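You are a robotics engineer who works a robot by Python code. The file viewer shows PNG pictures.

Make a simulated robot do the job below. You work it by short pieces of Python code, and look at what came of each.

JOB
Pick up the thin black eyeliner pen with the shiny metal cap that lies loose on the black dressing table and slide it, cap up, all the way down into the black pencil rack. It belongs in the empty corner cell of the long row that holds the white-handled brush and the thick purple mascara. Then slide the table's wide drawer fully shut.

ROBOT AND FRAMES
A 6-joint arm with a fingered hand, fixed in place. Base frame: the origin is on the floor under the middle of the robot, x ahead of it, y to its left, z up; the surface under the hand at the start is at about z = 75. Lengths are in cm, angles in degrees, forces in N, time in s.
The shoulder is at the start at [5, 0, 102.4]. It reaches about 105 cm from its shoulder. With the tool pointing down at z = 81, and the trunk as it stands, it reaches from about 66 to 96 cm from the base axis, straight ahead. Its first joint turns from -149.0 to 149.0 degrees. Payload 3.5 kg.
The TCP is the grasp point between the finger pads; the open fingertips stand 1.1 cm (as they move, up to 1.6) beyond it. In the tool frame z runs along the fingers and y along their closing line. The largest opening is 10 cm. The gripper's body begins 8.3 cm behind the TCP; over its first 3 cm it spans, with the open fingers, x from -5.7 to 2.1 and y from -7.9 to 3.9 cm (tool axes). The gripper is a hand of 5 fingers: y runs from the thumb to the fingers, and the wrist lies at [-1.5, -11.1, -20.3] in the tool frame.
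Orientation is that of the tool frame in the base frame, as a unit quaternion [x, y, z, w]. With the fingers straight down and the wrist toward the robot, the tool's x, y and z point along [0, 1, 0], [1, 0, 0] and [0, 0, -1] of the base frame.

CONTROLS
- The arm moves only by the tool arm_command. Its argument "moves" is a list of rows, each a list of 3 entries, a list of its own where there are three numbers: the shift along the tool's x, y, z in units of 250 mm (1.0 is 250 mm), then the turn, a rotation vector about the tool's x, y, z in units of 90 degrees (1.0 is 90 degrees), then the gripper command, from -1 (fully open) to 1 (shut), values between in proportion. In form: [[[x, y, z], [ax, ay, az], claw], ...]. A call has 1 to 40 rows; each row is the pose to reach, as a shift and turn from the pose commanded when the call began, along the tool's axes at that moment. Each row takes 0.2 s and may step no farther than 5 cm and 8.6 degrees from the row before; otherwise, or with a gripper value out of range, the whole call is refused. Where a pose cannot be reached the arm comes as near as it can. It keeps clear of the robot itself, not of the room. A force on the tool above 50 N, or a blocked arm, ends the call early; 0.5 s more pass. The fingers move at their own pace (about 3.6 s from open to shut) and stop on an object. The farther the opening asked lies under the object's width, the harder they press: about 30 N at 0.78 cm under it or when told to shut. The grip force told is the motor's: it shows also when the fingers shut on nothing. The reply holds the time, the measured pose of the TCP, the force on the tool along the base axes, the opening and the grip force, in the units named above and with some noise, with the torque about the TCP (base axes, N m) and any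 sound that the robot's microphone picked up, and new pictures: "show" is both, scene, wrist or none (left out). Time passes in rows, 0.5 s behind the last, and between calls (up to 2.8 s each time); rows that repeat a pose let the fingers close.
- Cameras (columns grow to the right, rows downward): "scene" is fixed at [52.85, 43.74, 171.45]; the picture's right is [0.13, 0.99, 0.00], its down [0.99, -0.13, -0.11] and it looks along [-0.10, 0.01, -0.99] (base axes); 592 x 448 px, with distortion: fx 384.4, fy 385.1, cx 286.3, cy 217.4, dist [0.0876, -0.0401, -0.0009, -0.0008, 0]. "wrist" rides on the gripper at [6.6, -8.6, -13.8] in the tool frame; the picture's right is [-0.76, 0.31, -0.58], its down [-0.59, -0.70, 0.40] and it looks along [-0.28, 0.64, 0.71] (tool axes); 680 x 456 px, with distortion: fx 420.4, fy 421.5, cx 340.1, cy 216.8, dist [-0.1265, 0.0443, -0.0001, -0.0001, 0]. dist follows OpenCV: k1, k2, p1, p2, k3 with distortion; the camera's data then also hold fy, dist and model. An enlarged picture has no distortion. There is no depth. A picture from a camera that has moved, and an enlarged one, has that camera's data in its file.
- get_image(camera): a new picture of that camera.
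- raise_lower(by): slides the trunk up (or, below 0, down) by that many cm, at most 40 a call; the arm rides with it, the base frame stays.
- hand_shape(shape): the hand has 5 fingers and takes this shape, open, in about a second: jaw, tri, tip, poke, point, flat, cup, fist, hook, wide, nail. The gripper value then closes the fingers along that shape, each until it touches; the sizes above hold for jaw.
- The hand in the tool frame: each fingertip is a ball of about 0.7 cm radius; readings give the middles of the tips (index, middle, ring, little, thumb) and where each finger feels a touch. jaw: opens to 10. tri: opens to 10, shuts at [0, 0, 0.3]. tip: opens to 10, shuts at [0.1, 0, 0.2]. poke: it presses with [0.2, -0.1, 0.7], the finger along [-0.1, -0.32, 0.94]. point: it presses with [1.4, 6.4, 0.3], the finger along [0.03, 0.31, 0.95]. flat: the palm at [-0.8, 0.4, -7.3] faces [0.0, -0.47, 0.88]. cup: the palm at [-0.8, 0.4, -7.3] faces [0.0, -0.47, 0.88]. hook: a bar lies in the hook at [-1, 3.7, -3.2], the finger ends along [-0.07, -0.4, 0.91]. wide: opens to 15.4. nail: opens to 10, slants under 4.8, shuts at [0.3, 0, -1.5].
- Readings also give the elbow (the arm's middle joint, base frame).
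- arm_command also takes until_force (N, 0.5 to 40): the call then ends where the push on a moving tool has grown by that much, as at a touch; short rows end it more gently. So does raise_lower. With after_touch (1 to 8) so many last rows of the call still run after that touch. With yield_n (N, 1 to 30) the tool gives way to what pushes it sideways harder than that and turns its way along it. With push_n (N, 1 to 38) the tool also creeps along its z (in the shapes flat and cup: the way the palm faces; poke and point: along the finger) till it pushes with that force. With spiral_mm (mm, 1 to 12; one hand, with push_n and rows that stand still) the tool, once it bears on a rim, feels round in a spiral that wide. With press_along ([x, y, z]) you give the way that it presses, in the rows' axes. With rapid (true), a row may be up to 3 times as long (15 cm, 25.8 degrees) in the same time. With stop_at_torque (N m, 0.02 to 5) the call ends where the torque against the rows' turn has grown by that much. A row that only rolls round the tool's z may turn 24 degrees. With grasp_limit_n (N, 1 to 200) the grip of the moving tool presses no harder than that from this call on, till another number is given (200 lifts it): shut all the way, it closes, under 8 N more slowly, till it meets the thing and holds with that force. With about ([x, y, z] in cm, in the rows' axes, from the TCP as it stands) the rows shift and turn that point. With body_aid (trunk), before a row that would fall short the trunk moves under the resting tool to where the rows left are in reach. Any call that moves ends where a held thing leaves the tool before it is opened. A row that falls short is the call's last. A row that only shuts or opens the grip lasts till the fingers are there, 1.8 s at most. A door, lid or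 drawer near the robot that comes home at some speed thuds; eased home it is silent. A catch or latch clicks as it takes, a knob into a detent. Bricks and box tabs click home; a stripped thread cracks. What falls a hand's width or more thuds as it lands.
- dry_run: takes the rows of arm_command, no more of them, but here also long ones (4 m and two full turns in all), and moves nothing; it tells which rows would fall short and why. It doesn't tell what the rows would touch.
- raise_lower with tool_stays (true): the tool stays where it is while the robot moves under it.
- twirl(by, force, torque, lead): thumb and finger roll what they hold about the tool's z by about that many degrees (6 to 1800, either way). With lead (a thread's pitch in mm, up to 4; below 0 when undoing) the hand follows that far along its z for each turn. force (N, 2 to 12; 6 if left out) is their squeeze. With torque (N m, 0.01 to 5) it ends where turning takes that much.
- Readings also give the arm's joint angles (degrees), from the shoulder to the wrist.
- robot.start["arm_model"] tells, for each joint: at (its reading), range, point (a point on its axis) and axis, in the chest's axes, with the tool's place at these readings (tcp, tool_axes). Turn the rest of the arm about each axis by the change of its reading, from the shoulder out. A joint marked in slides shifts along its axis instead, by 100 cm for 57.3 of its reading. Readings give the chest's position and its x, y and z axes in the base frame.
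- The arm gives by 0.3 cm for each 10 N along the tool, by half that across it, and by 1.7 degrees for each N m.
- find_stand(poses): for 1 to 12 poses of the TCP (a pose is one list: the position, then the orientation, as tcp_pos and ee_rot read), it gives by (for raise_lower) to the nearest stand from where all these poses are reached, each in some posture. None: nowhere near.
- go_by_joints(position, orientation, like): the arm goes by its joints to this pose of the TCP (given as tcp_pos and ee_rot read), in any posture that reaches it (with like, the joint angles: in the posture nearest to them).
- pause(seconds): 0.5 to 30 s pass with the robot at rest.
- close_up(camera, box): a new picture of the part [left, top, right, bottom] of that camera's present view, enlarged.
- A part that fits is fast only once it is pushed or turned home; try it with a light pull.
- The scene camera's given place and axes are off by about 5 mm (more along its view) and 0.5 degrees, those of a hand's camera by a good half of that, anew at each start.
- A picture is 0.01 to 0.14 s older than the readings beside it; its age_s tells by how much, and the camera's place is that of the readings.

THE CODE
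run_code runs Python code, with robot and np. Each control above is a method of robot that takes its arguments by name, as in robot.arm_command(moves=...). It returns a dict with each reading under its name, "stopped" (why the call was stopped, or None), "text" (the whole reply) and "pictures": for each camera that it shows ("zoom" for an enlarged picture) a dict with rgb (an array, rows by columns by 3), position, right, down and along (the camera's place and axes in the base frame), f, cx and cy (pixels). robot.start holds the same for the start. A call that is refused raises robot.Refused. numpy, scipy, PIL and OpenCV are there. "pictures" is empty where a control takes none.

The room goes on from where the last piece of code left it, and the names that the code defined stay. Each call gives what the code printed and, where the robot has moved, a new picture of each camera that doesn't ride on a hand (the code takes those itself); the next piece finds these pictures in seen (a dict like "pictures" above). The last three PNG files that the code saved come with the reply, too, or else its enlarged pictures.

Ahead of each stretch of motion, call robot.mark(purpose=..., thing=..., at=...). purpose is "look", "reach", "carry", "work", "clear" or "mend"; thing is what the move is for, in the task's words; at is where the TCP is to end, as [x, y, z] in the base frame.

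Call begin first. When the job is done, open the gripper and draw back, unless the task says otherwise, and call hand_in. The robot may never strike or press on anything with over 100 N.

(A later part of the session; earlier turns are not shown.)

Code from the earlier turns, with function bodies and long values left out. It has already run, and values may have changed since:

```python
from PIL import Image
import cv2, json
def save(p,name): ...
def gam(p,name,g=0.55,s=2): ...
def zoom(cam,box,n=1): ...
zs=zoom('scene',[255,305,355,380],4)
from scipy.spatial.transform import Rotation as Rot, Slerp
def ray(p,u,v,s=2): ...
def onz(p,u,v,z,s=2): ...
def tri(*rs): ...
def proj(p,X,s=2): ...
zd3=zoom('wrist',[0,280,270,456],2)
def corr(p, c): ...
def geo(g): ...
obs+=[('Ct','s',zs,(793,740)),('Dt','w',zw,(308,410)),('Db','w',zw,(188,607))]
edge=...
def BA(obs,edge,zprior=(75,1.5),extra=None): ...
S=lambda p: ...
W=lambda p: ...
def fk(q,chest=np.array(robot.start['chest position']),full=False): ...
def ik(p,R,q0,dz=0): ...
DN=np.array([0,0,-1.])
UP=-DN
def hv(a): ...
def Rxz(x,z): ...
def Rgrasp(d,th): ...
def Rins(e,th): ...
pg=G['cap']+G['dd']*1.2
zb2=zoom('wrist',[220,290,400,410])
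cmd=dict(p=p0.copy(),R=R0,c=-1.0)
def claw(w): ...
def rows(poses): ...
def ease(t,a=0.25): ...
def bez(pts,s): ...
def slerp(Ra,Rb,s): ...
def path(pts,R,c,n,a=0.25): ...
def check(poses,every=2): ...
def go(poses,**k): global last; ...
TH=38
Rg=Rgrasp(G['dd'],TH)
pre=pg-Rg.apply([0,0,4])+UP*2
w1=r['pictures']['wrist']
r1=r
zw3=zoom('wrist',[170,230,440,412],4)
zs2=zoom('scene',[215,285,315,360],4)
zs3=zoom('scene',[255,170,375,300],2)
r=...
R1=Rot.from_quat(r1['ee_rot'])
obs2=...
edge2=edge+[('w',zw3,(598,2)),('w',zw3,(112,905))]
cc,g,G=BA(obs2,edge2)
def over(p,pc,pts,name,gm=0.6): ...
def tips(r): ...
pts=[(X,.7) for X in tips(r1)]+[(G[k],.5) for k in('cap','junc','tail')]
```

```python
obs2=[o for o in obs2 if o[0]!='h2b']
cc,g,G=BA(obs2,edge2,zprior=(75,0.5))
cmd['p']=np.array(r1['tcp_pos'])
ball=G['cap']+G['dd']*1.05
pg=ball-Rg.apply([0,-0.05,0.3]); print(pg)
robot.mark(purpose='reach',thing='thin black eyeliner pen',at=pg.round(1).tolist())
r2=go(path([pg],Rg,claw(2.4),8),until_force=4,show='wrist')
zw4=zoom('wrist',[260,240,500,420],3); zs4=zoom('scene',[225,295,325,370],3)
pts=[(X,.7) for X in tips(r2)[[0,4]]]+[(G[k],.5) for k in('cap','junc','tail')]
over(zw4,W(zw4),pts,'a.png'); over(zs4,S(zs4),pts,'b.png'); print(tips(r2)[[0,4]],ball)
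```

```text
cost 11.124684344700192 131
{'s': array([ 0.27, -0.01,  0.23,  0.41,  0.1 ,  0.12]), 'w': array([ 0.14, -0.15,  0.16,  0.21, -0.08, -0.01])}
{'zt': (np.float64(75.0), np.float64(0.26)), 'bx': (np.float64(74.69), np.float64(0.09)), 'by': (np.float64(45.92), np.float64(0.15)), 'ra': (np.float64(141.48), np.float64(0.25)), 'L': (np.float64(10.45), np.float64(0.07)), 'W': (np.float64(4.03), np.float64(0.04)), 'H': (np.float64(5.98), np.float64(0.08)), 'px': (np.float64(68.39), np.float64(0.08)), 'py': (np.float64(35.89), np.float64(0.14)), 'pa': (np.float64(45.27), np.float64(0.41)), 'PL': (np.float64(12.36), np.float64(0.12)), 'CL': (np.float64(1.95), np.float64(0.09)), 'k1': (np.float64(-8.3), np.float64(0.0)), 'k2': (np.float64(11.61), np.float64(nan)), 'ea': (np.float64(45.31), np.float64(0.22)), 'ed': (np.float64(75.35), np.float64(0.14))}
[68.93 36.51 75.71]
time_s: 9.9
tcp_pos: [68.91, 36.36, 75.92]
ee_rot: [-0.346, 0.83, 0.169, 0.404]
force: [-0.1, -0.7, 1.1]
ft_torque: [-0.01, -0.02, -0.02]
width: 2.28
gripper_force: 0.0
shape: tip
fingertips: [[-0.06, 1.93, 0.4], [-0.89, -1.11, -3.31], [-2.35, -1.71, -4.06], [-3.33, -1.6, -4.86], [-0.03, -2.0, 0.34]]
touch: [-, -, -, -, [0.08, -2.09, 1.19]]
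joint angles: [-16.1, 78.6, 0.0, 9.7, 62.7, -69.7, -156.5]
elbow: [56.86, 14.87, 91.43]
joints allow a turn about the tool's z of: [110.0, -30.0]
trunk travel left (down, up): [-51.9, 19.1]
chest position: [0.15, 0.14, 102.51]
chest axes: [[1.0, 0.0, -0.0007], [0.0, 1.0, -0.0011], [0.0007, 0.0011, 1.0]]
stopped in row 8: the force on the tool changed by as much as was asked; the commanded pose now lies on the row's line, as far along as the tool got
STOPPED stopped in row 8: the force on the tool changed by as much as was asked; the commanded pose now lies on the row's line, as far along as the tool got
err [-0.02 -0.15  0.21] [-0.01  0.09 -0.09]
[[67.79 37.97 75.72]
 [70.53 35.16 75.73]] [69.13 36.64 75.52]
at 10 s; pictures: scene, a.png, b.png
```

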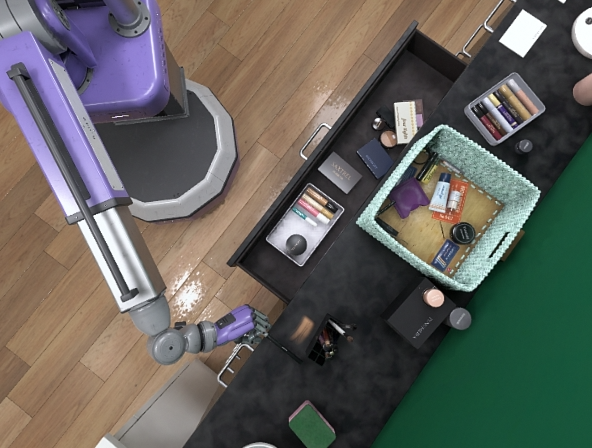

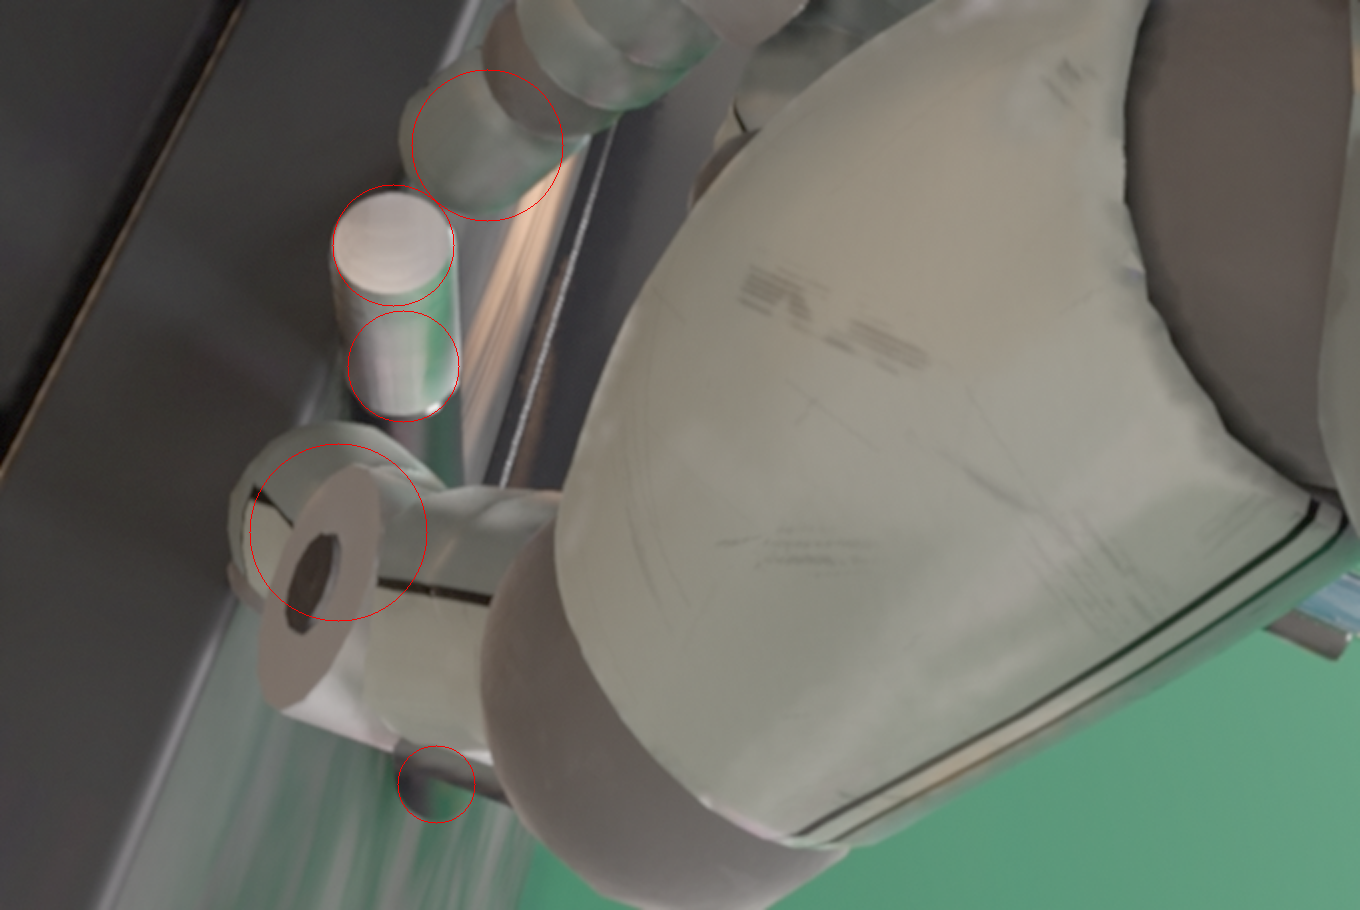

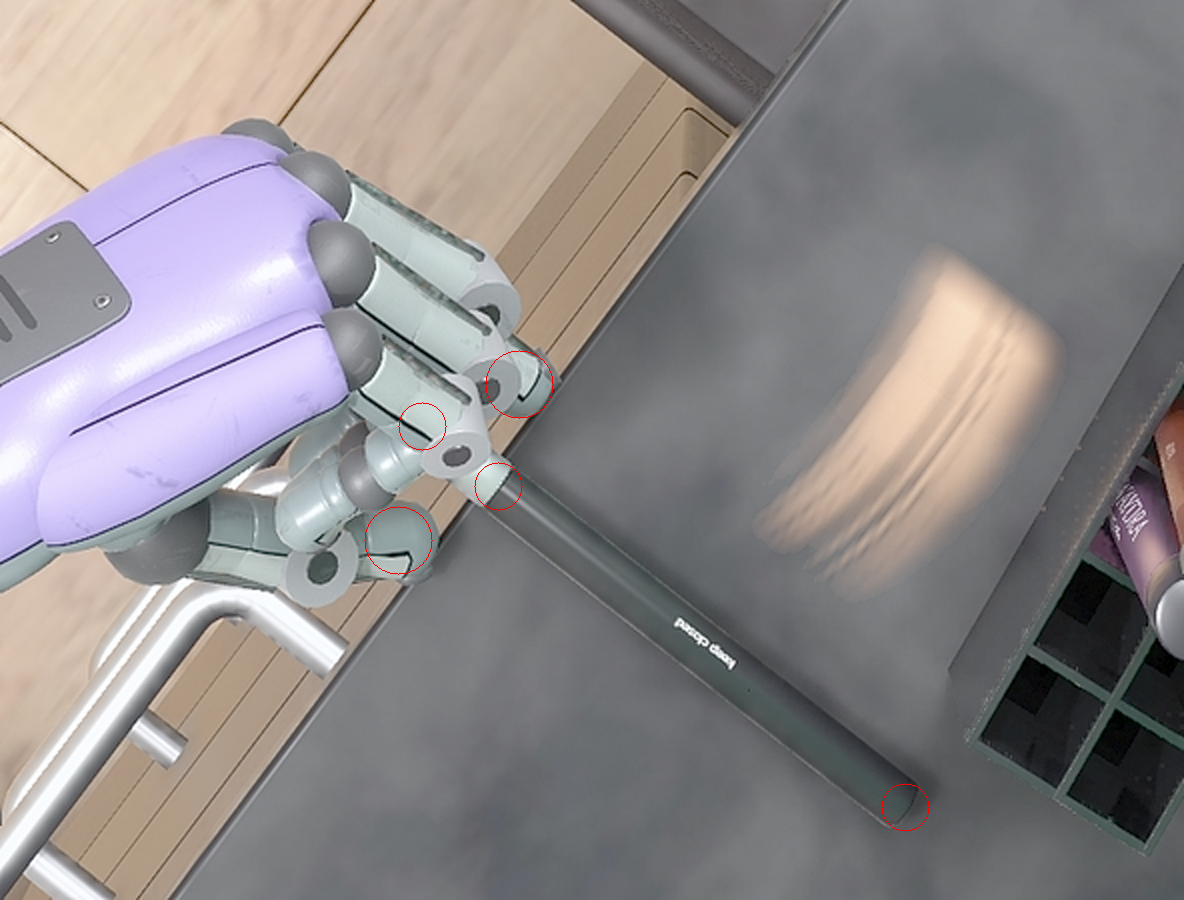

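```python
cmd['R']=Rg
pg2=cmd['p']-G['dd']*0.22+DN*0.13
robot.mark(purpose='reach',thing='thin black eyeliner pen',at=pg2.round(1).tolist())
r3=go([(pg2,Rg,claw(1.9)),(pg2,Rg,1.0)],grasp_limit_n=12,show='wrist')
zw5=zoom('wrist',[260,240,500,420],3); zs5=zoom('scene',[225,295,325,370],3)
pts=[(X,.7) for X in tips(r3)[[0,4]]]+[(G[k],.5) for k in('cap','junc','tail')]
over(zw5,W(zw5),pts,'a.png'); over(zs5,S(zs5),pts,'b.png'); print(tips(r3)[[0,4]],ball)
```

```text
time_s: 11.0
tcp_pos: [68.8, 36.31, 75.61]
ee_rot: [-0.346, 0.83, 0.17, 0.403]
force: [-0.7, 0.9, -0.3]
ft_torque: [-0.01, -0.01, 0.03]
width: 0.96
gripper_force: 9.2
shape: tip
fingertips: [[0.3, 0.98, 0.31], [-0.91, -1.59, -4.29], [-2.33, -1.86, -5.02], [-3.05, -1.82, -5.88], [0.02, -0.96, 0.15]]
touch: [[0.18, 0.55, 0.21], -, -, -, [0.02, -0.37, 0.15]]
joint angles: [-16.1, 78.4, 0.0, 9.7, 62.8, -69.8, -156.7]
elbow: [56.63, 15.09, 91.75]
joints allow a turn about the tool's z of: [110.0, -30.0]
trunk travel left (down, up): [-51.9, 19.1]
chest position: [0.17, 0.15, 102.51]
chest axes: [[1.0, 0.0, -0.0008], [0.0, 1.0, -0.0012], [0.0008, 0.0012, 1.0]]
err [ 0.04  0.11 -0.18] [ 0.05  0.22 -0.02]
[[68.14 37.04 75.19]
 [69.56 35.71 75.5 ]] [69.13 36.64 75.52]
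at 11 s; pictures: scene, a.png, b.png
```

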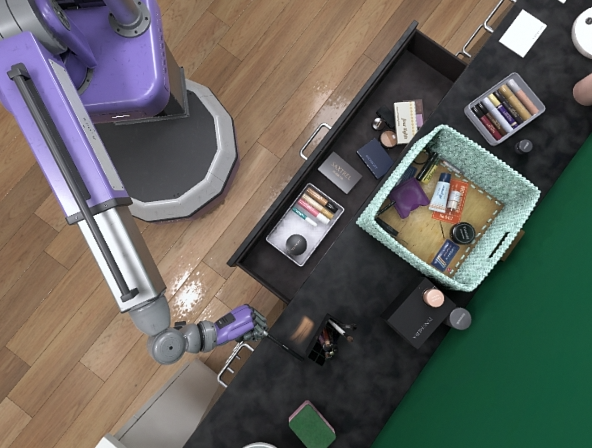

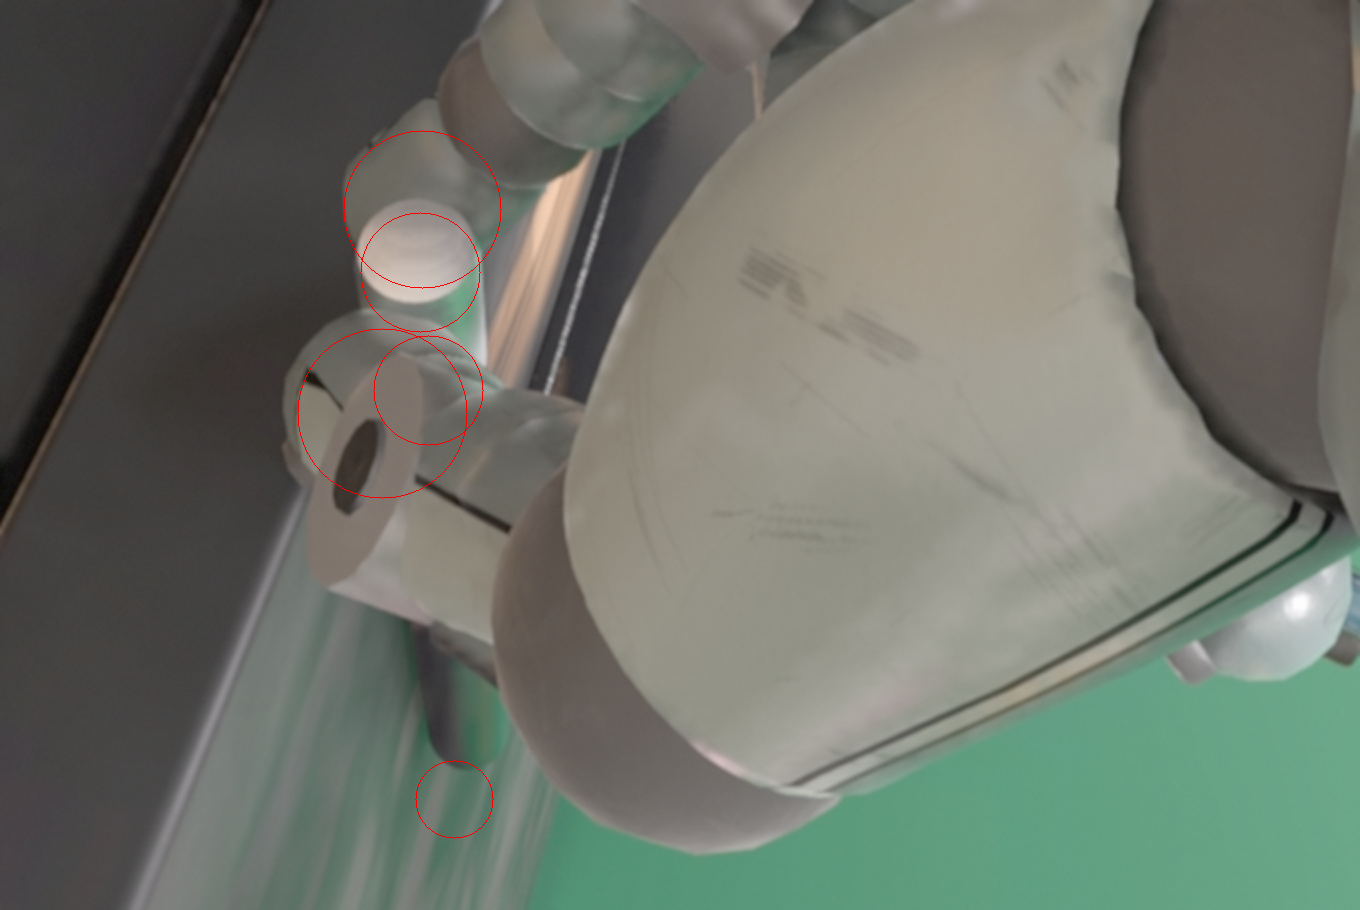

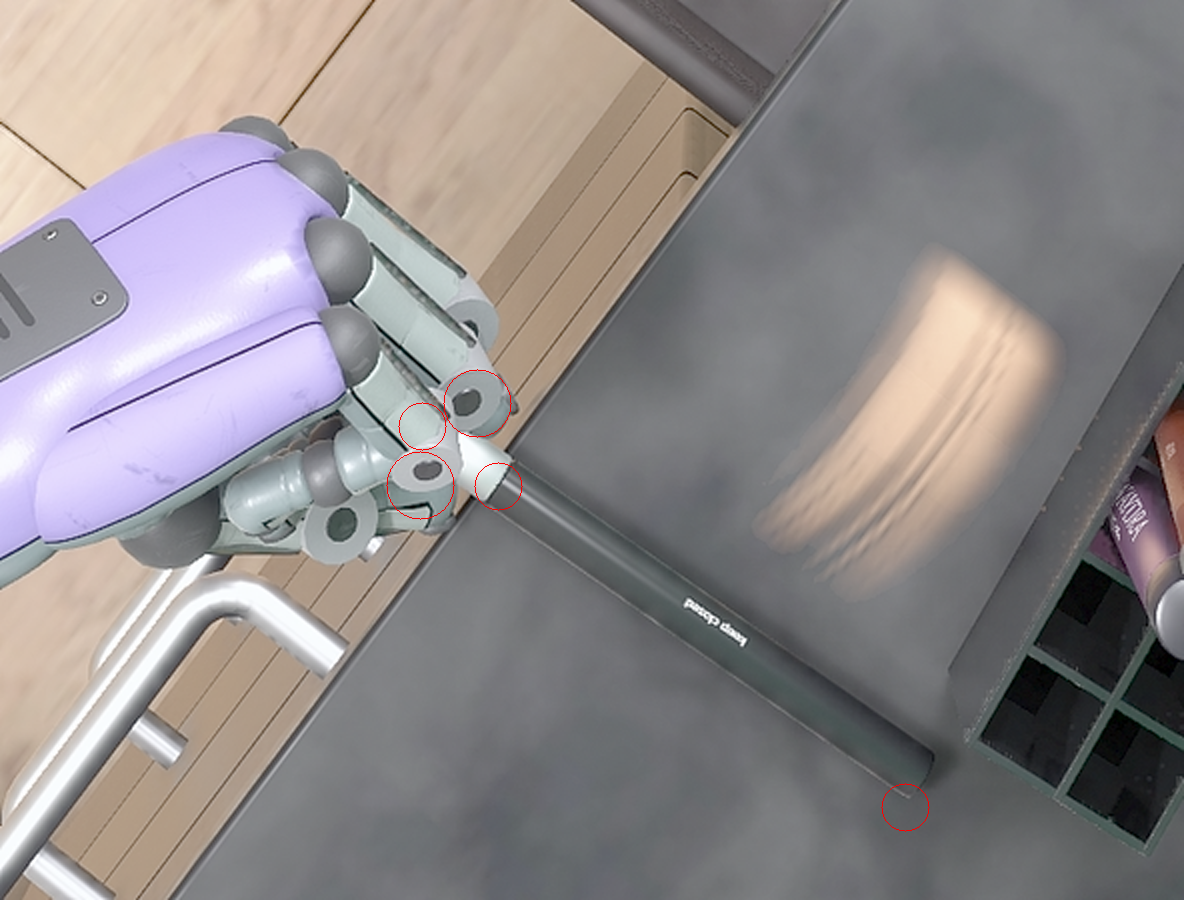

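```python
def pose(r): return np.array(r['tcp_pos']),Rot.from_quat(r['ee_rot'])
tl,e_=tri(ray(S(zs5),922,777),ray(W(zw5),466,733)); print(tl,e_)
p3,R3=pose(r3)
tail_t=R3.inv().apply(tl-p3); grip_t=np.array([0.08,0.08,0.18]); u_t=(tail_t-grip_t); print(tail_t,np.linalg.norm(u_t)); u_t/=np.linalg.norm(u_t)
def upright(R,u):
    v=R.apply(u); ax=np.cross(v,DN); return Rot.from_rotvec(ax/np.linalg.norm(ax)*np.arctan2(np.linalg.norm(ax),v@DN))*R
Ri=upright(Rins(hv(128),TH),u_t)
pa=G['cell']+UP*1.8-Ri.apply(tail_t); print(pa)
cmd['p']=p3.copy()
# obstacles: rack as box, pencils as segments
def cellc(i,j,z): return G['cell']+G['e']*2.06*i+G['f']*1.94*j+UP*(z-G['cell'][2])
pens=[(cellc(2,0,81),G['masc'],.85),(cellc(3,0,81),G['orangetip'],.55),(cellc(2,1,81),onz(S(zs),858,642,90.5),.55),(cellc(2,1,81),onz(S(zs),858,642,88),.55),(cellc(2,1,81),G['greencap'],.5),(cellc(4,0,81),onz(S(zs),1130,420,93),.7)]
def drack(X):
    v=X-G['Bb']; l=np.array([v@G['e'],v@G['f'],v[2]]); return np.linalg.norm(l-np.clip(l,0,[g['L'],g['W'],g['H']]))
def dpens(X):
    return min(np.linalg.norm(X-a-(b-a)*np.clip((X-a)@(b-a)/((b-a)@(b-a)),0,1))-r for a,b,r in pens)
handpts=[([0.2,1,0.3],.75),([0,-1,0.2],.9),([0.4,2.4,-1],.9),([0.8,3.5,-3.3],1),([-1,2.5,-1.9],1),([-1,0,-2],.9),([-3,2,-2],1),([0,-3,-1.5],1.1)]
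def clear(poses):
    for p,R,c in poses:
        pp=[p+R.apply(grip_t+(tail_t-grip_t)*s) for s in np.linspace(0,1,12)]
        print(p,'tail',pp[-1],'rack %.1f pens %.1f hand %.1f'%(min(map(drack,pp))-.5,min(map(dpens,pp))-.5,min(min(dpens(p+R.apply(h)),drack(p+R.apply(h)))-r for h,r in handpts)))
N=24
ctrl=[p3,p3+UP*13+hv(-60)*1.0,np.r_[(p3+hv(-20)*5)[:2],pa[2]+1.5],pa]
full=[(bez(ctrl,float(ease(i/N,.2))),slerp(Rg,Ri,ease((i-2)/(N-3),.22)),1.0) for i in range(1,N+1)]
clear(full); check(full)
```

```text
[76.51 45.12 75.44] [0.08, 0.08]
[-7.08  0.7   9.3 ] 11.613327225189819
[74.53 47.25 94.49]
[68.81 36.3  75.82] tail [76.52 45.11 75.67] rack 1.4 pens 7.6 hand 9.7
[68.84 36.25 76.45] tail [76.55 45.07 76.3 ] rack 1.5 pens 7.3 hand 9.7
[68.9  36.18 77.47] tail [76.69 44.93 77.24] rack 1.7 pens 7.0 hand 9.7
[69.01 36.09 78.87] tail [77.01 44.63 78.37] rack 2.1 pens 7.0 hand 9.7
[69.19 35.99 80.57] tail [77.52 44.17 79.62] rack 2.7 pens 7.3 hand 9.9
[69.43 35.91 82.31] tail [78.15 43.56 80.68] rack 3.5 pens 8.0 hand 10.1
[69.7  35.88 83.94] tail [78.78 42.83 81.43] rack 4.5 pens 8.9 hand 10.3
[70.01 35.89 85.47] tail [79.31 42.1  82.  ] rack 5.4 pens 9.7 hand 10.6
[70.35 35.97 86.89] tail [79.7  41.43 82.44] rack 6.2 pens 10.3 hand 10.5
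[70.71 36.13 88.21] tail [79.95 40.84 82.78] rack 6.9 pens 10.6 hand 10.4
[71.08 36.37 89.4 ] tail [80.05 40.36 83.02] rack 7.4 pens 10.8 hand 10.1
[71.47 36.71 90.49] tail [80.   40.   83.18] rack 7.7 pens 10.8 hand 9.9
[71.85 37.16 91.46] tail [79.81 39.8  83.27] rack 7.8 pens 10.6 hand 9.7
[72.24 37.74 92.3 ] tail [79.47 39.78 83.32] rack 7.6 pens 10.3 hand 9.3
[72.62 38.44 93.02] tail [78.99 39.96 83.32] rack 7.2 pens 9.9 hand 8.9
[72.99 39.29 93.62] tail [78.4  40.36 83.29] rack 6.6 pens 9.2 hand 8.5
[73.34 40.3  94.09] tail [77.69 41.   83.24] rack 5.7 pens 8.3 hand 8.0
[73.66 41.47 94.42] tail [76.87 41.9  83.17] rack 4.6 pens 7.2 hand 7.1
[73.95 42.82 94.62] tail [76.03 43.08 83.1 ] rack 3.3 pens 6.0 hand 6.1
[74.19 44.25 94.69] tail [75.34 44.44 83.03] rack 2.1 pens 4.6 hand 5.1
[74.35 45.49 94.65] tail [74.84 45.67 82.95] rack 1.5 pens 3.4 hand 4.3
[74.45 46.45 94.58] tail [74.54 46.63 82.87] rack 1.4 pens 2.4 hand 3.7
[74.51 47.05 94.52] tail [74.46 47.23 82.81] rack 1.3 pens 1.8 hand 3.4
[74.53 47.25 94.49] tail [74.48 47.43 82.78] rack 1.3 pens 1.7 hand 3.3
0 [68.81 36.3  75.82] q [ -16.   78.    0.   10.   63.  -69. -157.] cam [64. 20. 79.] wr [66. 18. 90.] 0.2 0.0
2 [68.9  36.18 77.47] q [ -16.   80.    0.   10.   62.  -70. -155.] cam [64. 20. 81.] wr [66. 18. 91.] 1.0 0.8
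4 [69.19 35.99 80.57] q [ -16.   83.    0.    9.   61.  -71. -145.] cam [64. 20. 84.] wr [66. 18. 94.] 1.7 4.2
6 [69.7  35.88 83.94] q [ -16.   86.    0.   10.   60.  -70. -129.] cam [63. 20. 89.] wr [67. 18. 98.] 1.7 7.4
8 [70.35 35.97 86.89] q [ -16.   89.    0.   10.   58.  -70. -111.] cam [62. 22. 93.] wr [ 68.  18. 102.] 1.5 7.7
10 [71.08 36.37 89.4 ] q [-17.  92.   0.  11.  55. -70. -92.] cam [62. 23. 97.] wr [ 69.  19. 105.] 1.3 7.7
12 [71.85 37.16 91.46] q [-17.  94.   0.  12.  52. -70. -74.] cam [ 63.  26. 101.] wr [ 70.  20. 107.] 1.1 7.7
14 [72.62 38.44 93.02] q [-18.  95.   0.  13.  49. -70. -56.] cam [ 64.  28. 105.] wr [ 71.  21. 109.] 1.1 7.7
16 [73.34 40.3  94.09] q [-19.  96.   0.  14.  46. -70. -39.] cam [ 66.  31. 107.] wr [ 73.  23. 110.] 1.2 7.7
18 [73.95 42.82 94.62] q [-21.  96.   0.  15.  44. -70. -22.] cam [ 68.  35. 109.] wr [ 74.  26. 110.] 1.4 7.4
20 [74.35 45.49 94.65] q [-22.  96.   0.  16.  42. -70. -11.] cam [ 70.  38. 110.] wr [ 75.  28. 110.] 1.3 4.2
22 [74.51 47.05 94.52] q [-23.  96.   0.  16.  42. -69.  -7.] cam [ 70.  40. 110.] wr [ 75.  30. 110.] 0.6 0.8
23 [74.53 47.25 94.49] q [-23.  96.   0.  16.  42. -69.  -6.] cam [ 70.  40. 110.] wr [ 75.  30. 110.] 0.2 0.0
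every row is in reach
fingertips at the last pose, as now bent (base frame): [[75.1, 48.1, 94.4], [75.5, 43.6, 97.4], [76.2, 42.2, 97.1], [77.0, 41.3, 97.3], [73.7, 46.6, 94.5]]
at 11 s; pictures: scene
```

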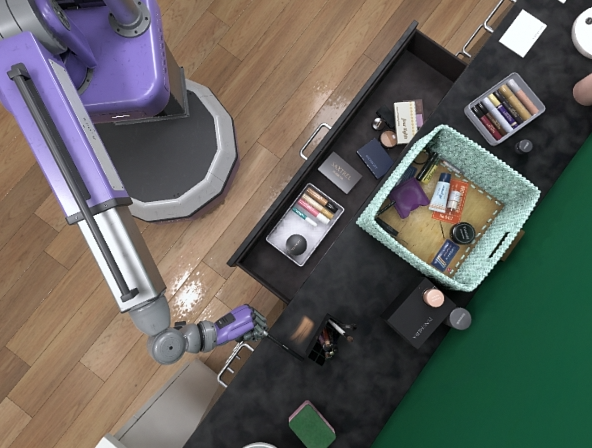

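```python
robot.mark(purpose='carry',thing='thin black eyeliner pen',at=pa.round(1).tolist())
r4=go(full[:4],show='wrist')
zw6=zoom('wrist',[260,240,500,420],2); zs6=zoom('scene',[225,295,325,370],2)
p4,R4=pose(r4)
pts=[(X,.7) for X in tips(r4)[[0,4]]]+[(p4+R4.apply(tail_t),.5)]
over(zw6,W(zw6),pts,'a.png'); over(zs6,S(zs6),pts,'b.png')
```

```text
time_s: 12.2
tcp_pos: [69.0, 35.99, 78.87]
ee_rot: [-0.327, 0.845, 0.17, 0.388]
force: [-0.2, 0.3, -0.1]
ft_torque: [0.02, 0.02, 0.05]
width: 0.53
gripper_force: 6.3
shape: tip
fingertips: [[0.12, 0.9, 0.22], [-0.84, -1.55, -4.98], [-2.27, -1.82, -5.48], [-3.16, -1.73, -6.12], [0.1, -1.12, 0.32]]
touch: [[0.06, 0.56, 0.23], -, -, -, [0.04, -0.6, 0.17]]
joint angles: [-15.9, 81.4, 0.0, 9.4, 61.8, -70.6, -150.7]
elbow: [56.7, 14.78, 94.28]
joints allow a turn about the tool's z of: [110.0, -40.0]
trunk travel left (down, up): [-51.9, 19.1]
chest position: [0.16, 0.15, 102.51]
chest axes: [[1.0, 0.0, -0.0008], [0.0, 1.0, -0.0012], [0.0008, 0.0012, 1.0]]
err [-0.01 -0.1   0.  ] [-0.04  0.06 -0.1 ]
at 12 s; pictures: scene, a.png, b.png
```

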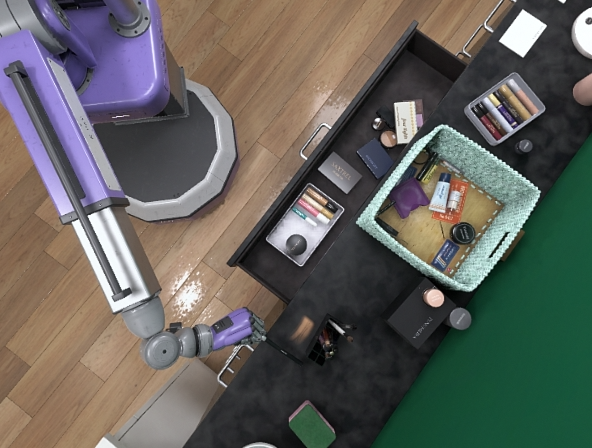

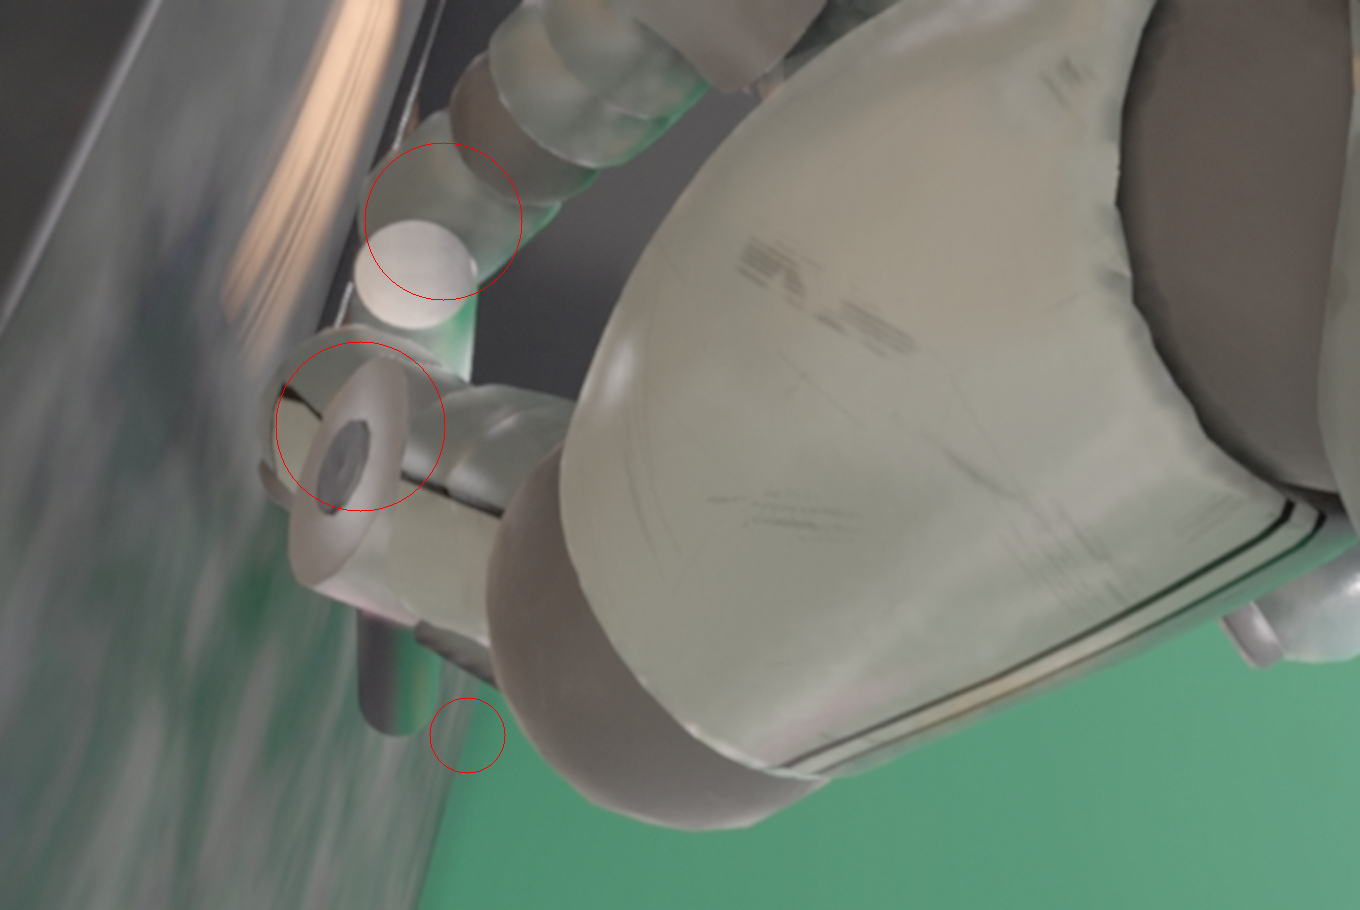

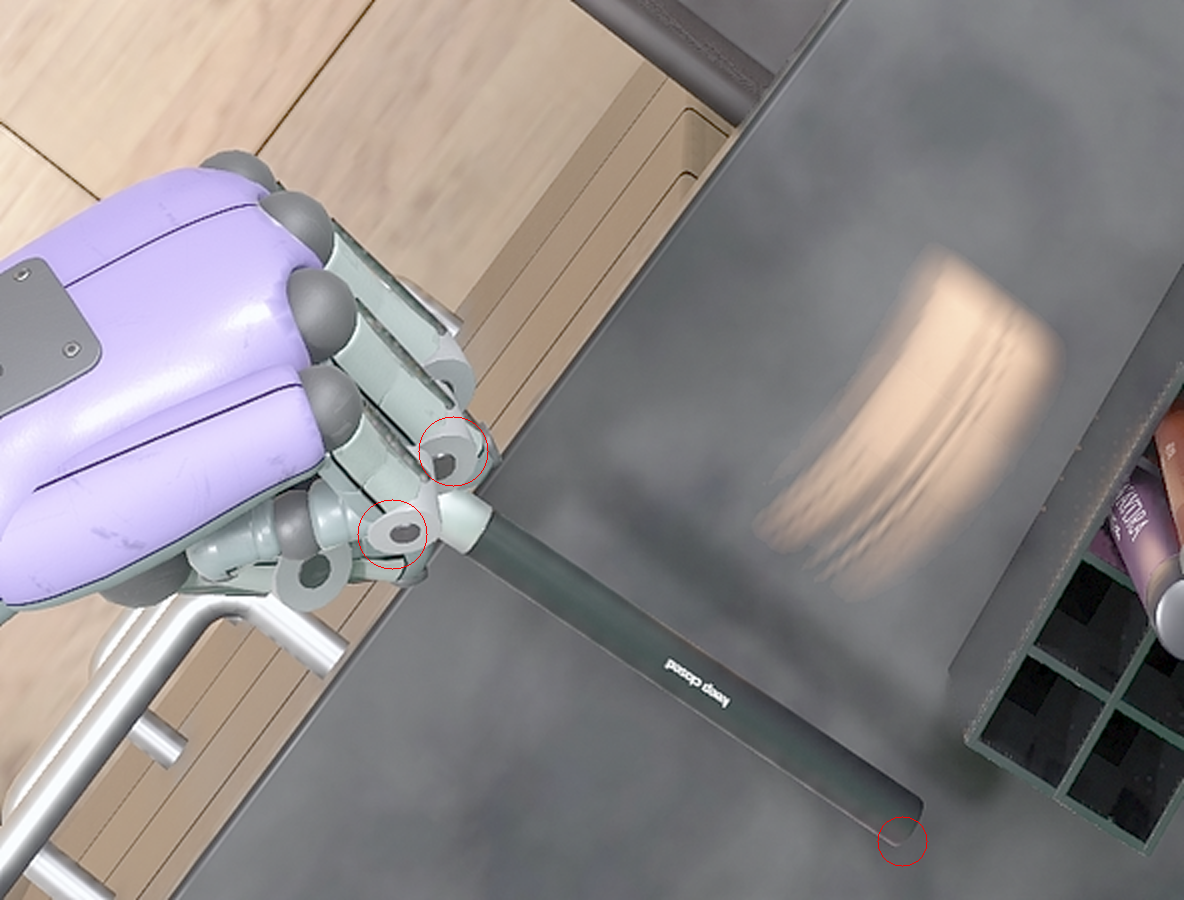

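```python
pb=pa+hv(-100)*2.2+UP*0.2
p4=cmd['p']
ps=path([p4+UP*10+hv(-30)*1,np.r_[(p3+hv(-10)*5)[:2],pa[2]+1.0],pb],Ri,1.0,21,a=.2)
clear(ps[::2])
r5=go(ps,show='wrist'); w5=r5['pictures']['wrist']
p5,R5=pose(r5)
zw7=zoom('wrist',[220,270,490,452],3); zs7=zoom('scene',[265,315,365,390],3)
pts=[(X,.7) for X in tips(r5)[[0,4]]]+[(p5+R5.apply(tail_t),.5)]+[(G[k],.05) for k in('Bt','Ct','At','cell','x45')]
over(zw7,W(zw7),pts,'a.png',.5); over(zs7,S(zs7),pts,'b.png',.5)
```

```text
[69.03 36.08 79.08] tail [77.1  44.54 78.49] rack 2.2 pens 7.0 hand 9.7
[69.21 36.   80.74] tail [77.8  43.85 79.37] rack 3.1 pens 7.7 hand 9.7
[69.69 35.91 83.72] tail [78.9  42.5  80.74] rack 4.7 pens 9.2 hand 10.2
[70.37 35.98 86.66] tail [79.7  41.14 81.82] rack 6.3 pens 10.5 hand 10.5
[71.14 36.31 89.2 ] tail [80.   40.09 82.54] rack 7.4 pens 11.0 hand 10.1
[71.94 37.   91.32] tail [79.77 39.52 82.98] rack 7.9 pens 10.9 hand 9.8
[72.71 38.14 92.96] tail [79.   39.62 83.2 ] rack 7.5 pens 10.2 hand 9.2
[73.38 39.83 94.1 ] tail [77.74 40.54 83.26] rack 6.1 pens 8.8 hand 8.4
[73.88 42.17 94.69] tail [76.05 42.44 83.18] rack 3.8 pens 6.6 hand 6.7
[74.1  44.29 94.74] tail [74.61 44.46 83.05] rack 2.0 pens 4.5 hand 5.1
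[74.14 45.08 94.69] tail [74.1  45.27 82.98] rack 1.7 pens 3.6 hand 4.5
time_s: 16.9
tcp_pos: [74.18, 45.03, 94.7]
ee_rot: [0.423, 0.844, 0.123, -0.306]
force: [0.2, -0.8, 0.2]
ft_torque: [-0.01, 0.0, -0.01]
width: 1.72
gripper_force: 5.2
shape: tip
fingertips: [[0.13, 1.14, 0.26], [-0.79, -1.59, -4.84], [-2.18, -1.9, -5.32], [-3.16, -1.73, -6.12], [0.14, -1.01, 0.16]]
touch: [[-0.02, 0.53, 0.18], -, -, -, [0.03, -0.45, 0.18]]
joint angles: [-21.8, 96.1, 0.0, 15.5, 42.4, -70.3, -7.3]
elbow: [65.16, 24.08, 109.37]
joints allow a turn about the tool's z of: [70.0, -50.0]
trunk travel left (down, up): [-51.9, 19.1]
chest position: [0.19, 0.18, 102.51]
chest axes: [[1.0, 0.0, -0.001], [0.0, 1.0, -0.0015], [0.001, 0.0015, 1.0]]
err [ 0.04 -0.05  0.01] [ 0.31  0.07 -0.23]
at 17 s; pictures: scene, a.png, b.png
```

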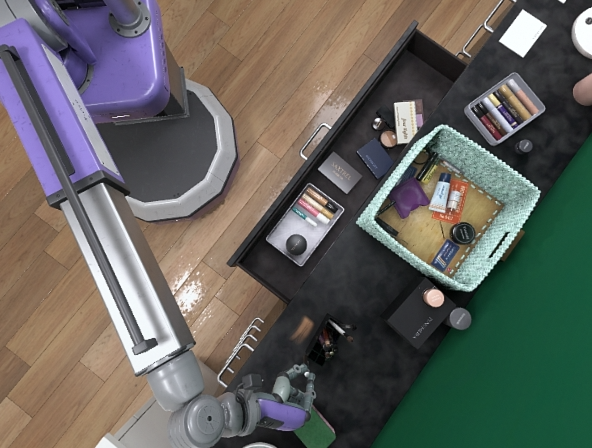

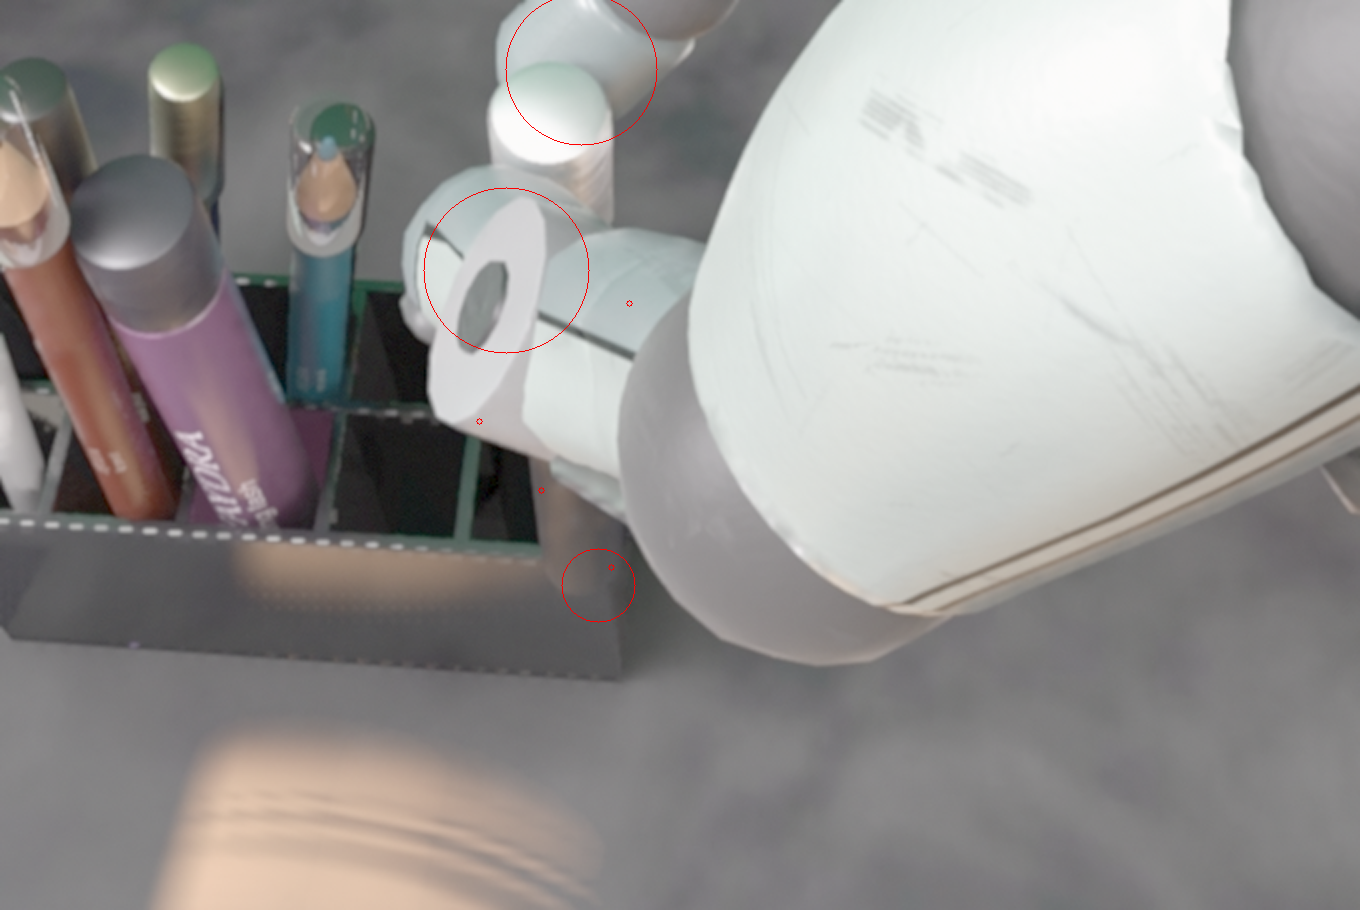

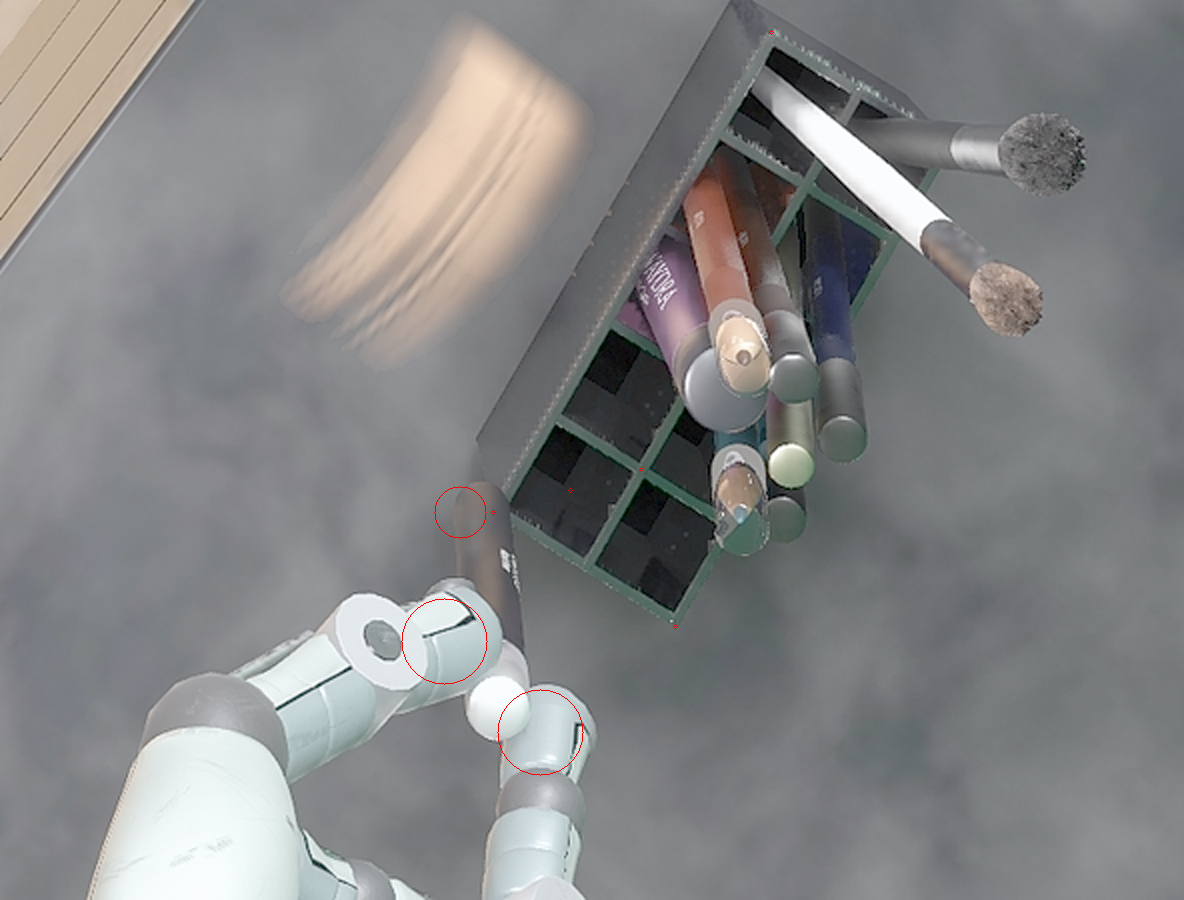

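```python
ct,e_=tri(ray(S(zs7),499,708),ray(W(zw7),549,112)); print(ct,e_)
tl,e_=tri(ray(S(zs7),482,508),ray(W(zw7),582,560)); print(tl,e_,np.linalg.norm(ct-tl))
for z in(82.8,83,83.2): print(onz(S(zs7),482,508,z),onz(W(zw7),582,560,z),onz(S(zs7),499,708,z+12.36),onz(W(zw7),549,112,z+12.36))
print(proj(W(zw7),G['Bb']),(621,680), tri(ray(S(zs7),742,530),ray(W(zw7),333,135)))
a=zoom('wrist',[290,350,390,418],6); b=zoom('scene',[295,348,335,378],6)
for p,n in((a,'a.png'),(b,'b.png')):
    q=dict(p); q['rgb']=np.clip(p['rgb']*3.5,0,255)
    over(q,W(p) if p is a else S(p),[(onz(S(zs7),482,508,83),.5),(G['cell'],.05),(G['Bt'],.05),(G['Bb'],.05)],n,0.9)
```

```text
[74.22 45.31 95.33] [0.0, 0.0]
[74.14 45.69 82.88] [0.0, 0.0] 12.45927505804902
[74.15 45.69 82.8 ] [74.15 45.72 82.8 ] [74.27 45.31 95.16] [74.26 45.4  95.16]
[74.1  45.69 83.  ] [74.12 45.66 83.  ] [74.22 45.31 95.36] [74.21 45.29 95.36]
[74.06 45.69 83.2 ] [74.1 45.6 83.2] [74.16 45.31 95.56] [74.15 45.19 95.56]
[623.15 684.86] (621, 680) (array([73.67, 50.02, 88.64]), [0.03, 0.03])
at 17 s; pictures: a.png, b.png
```

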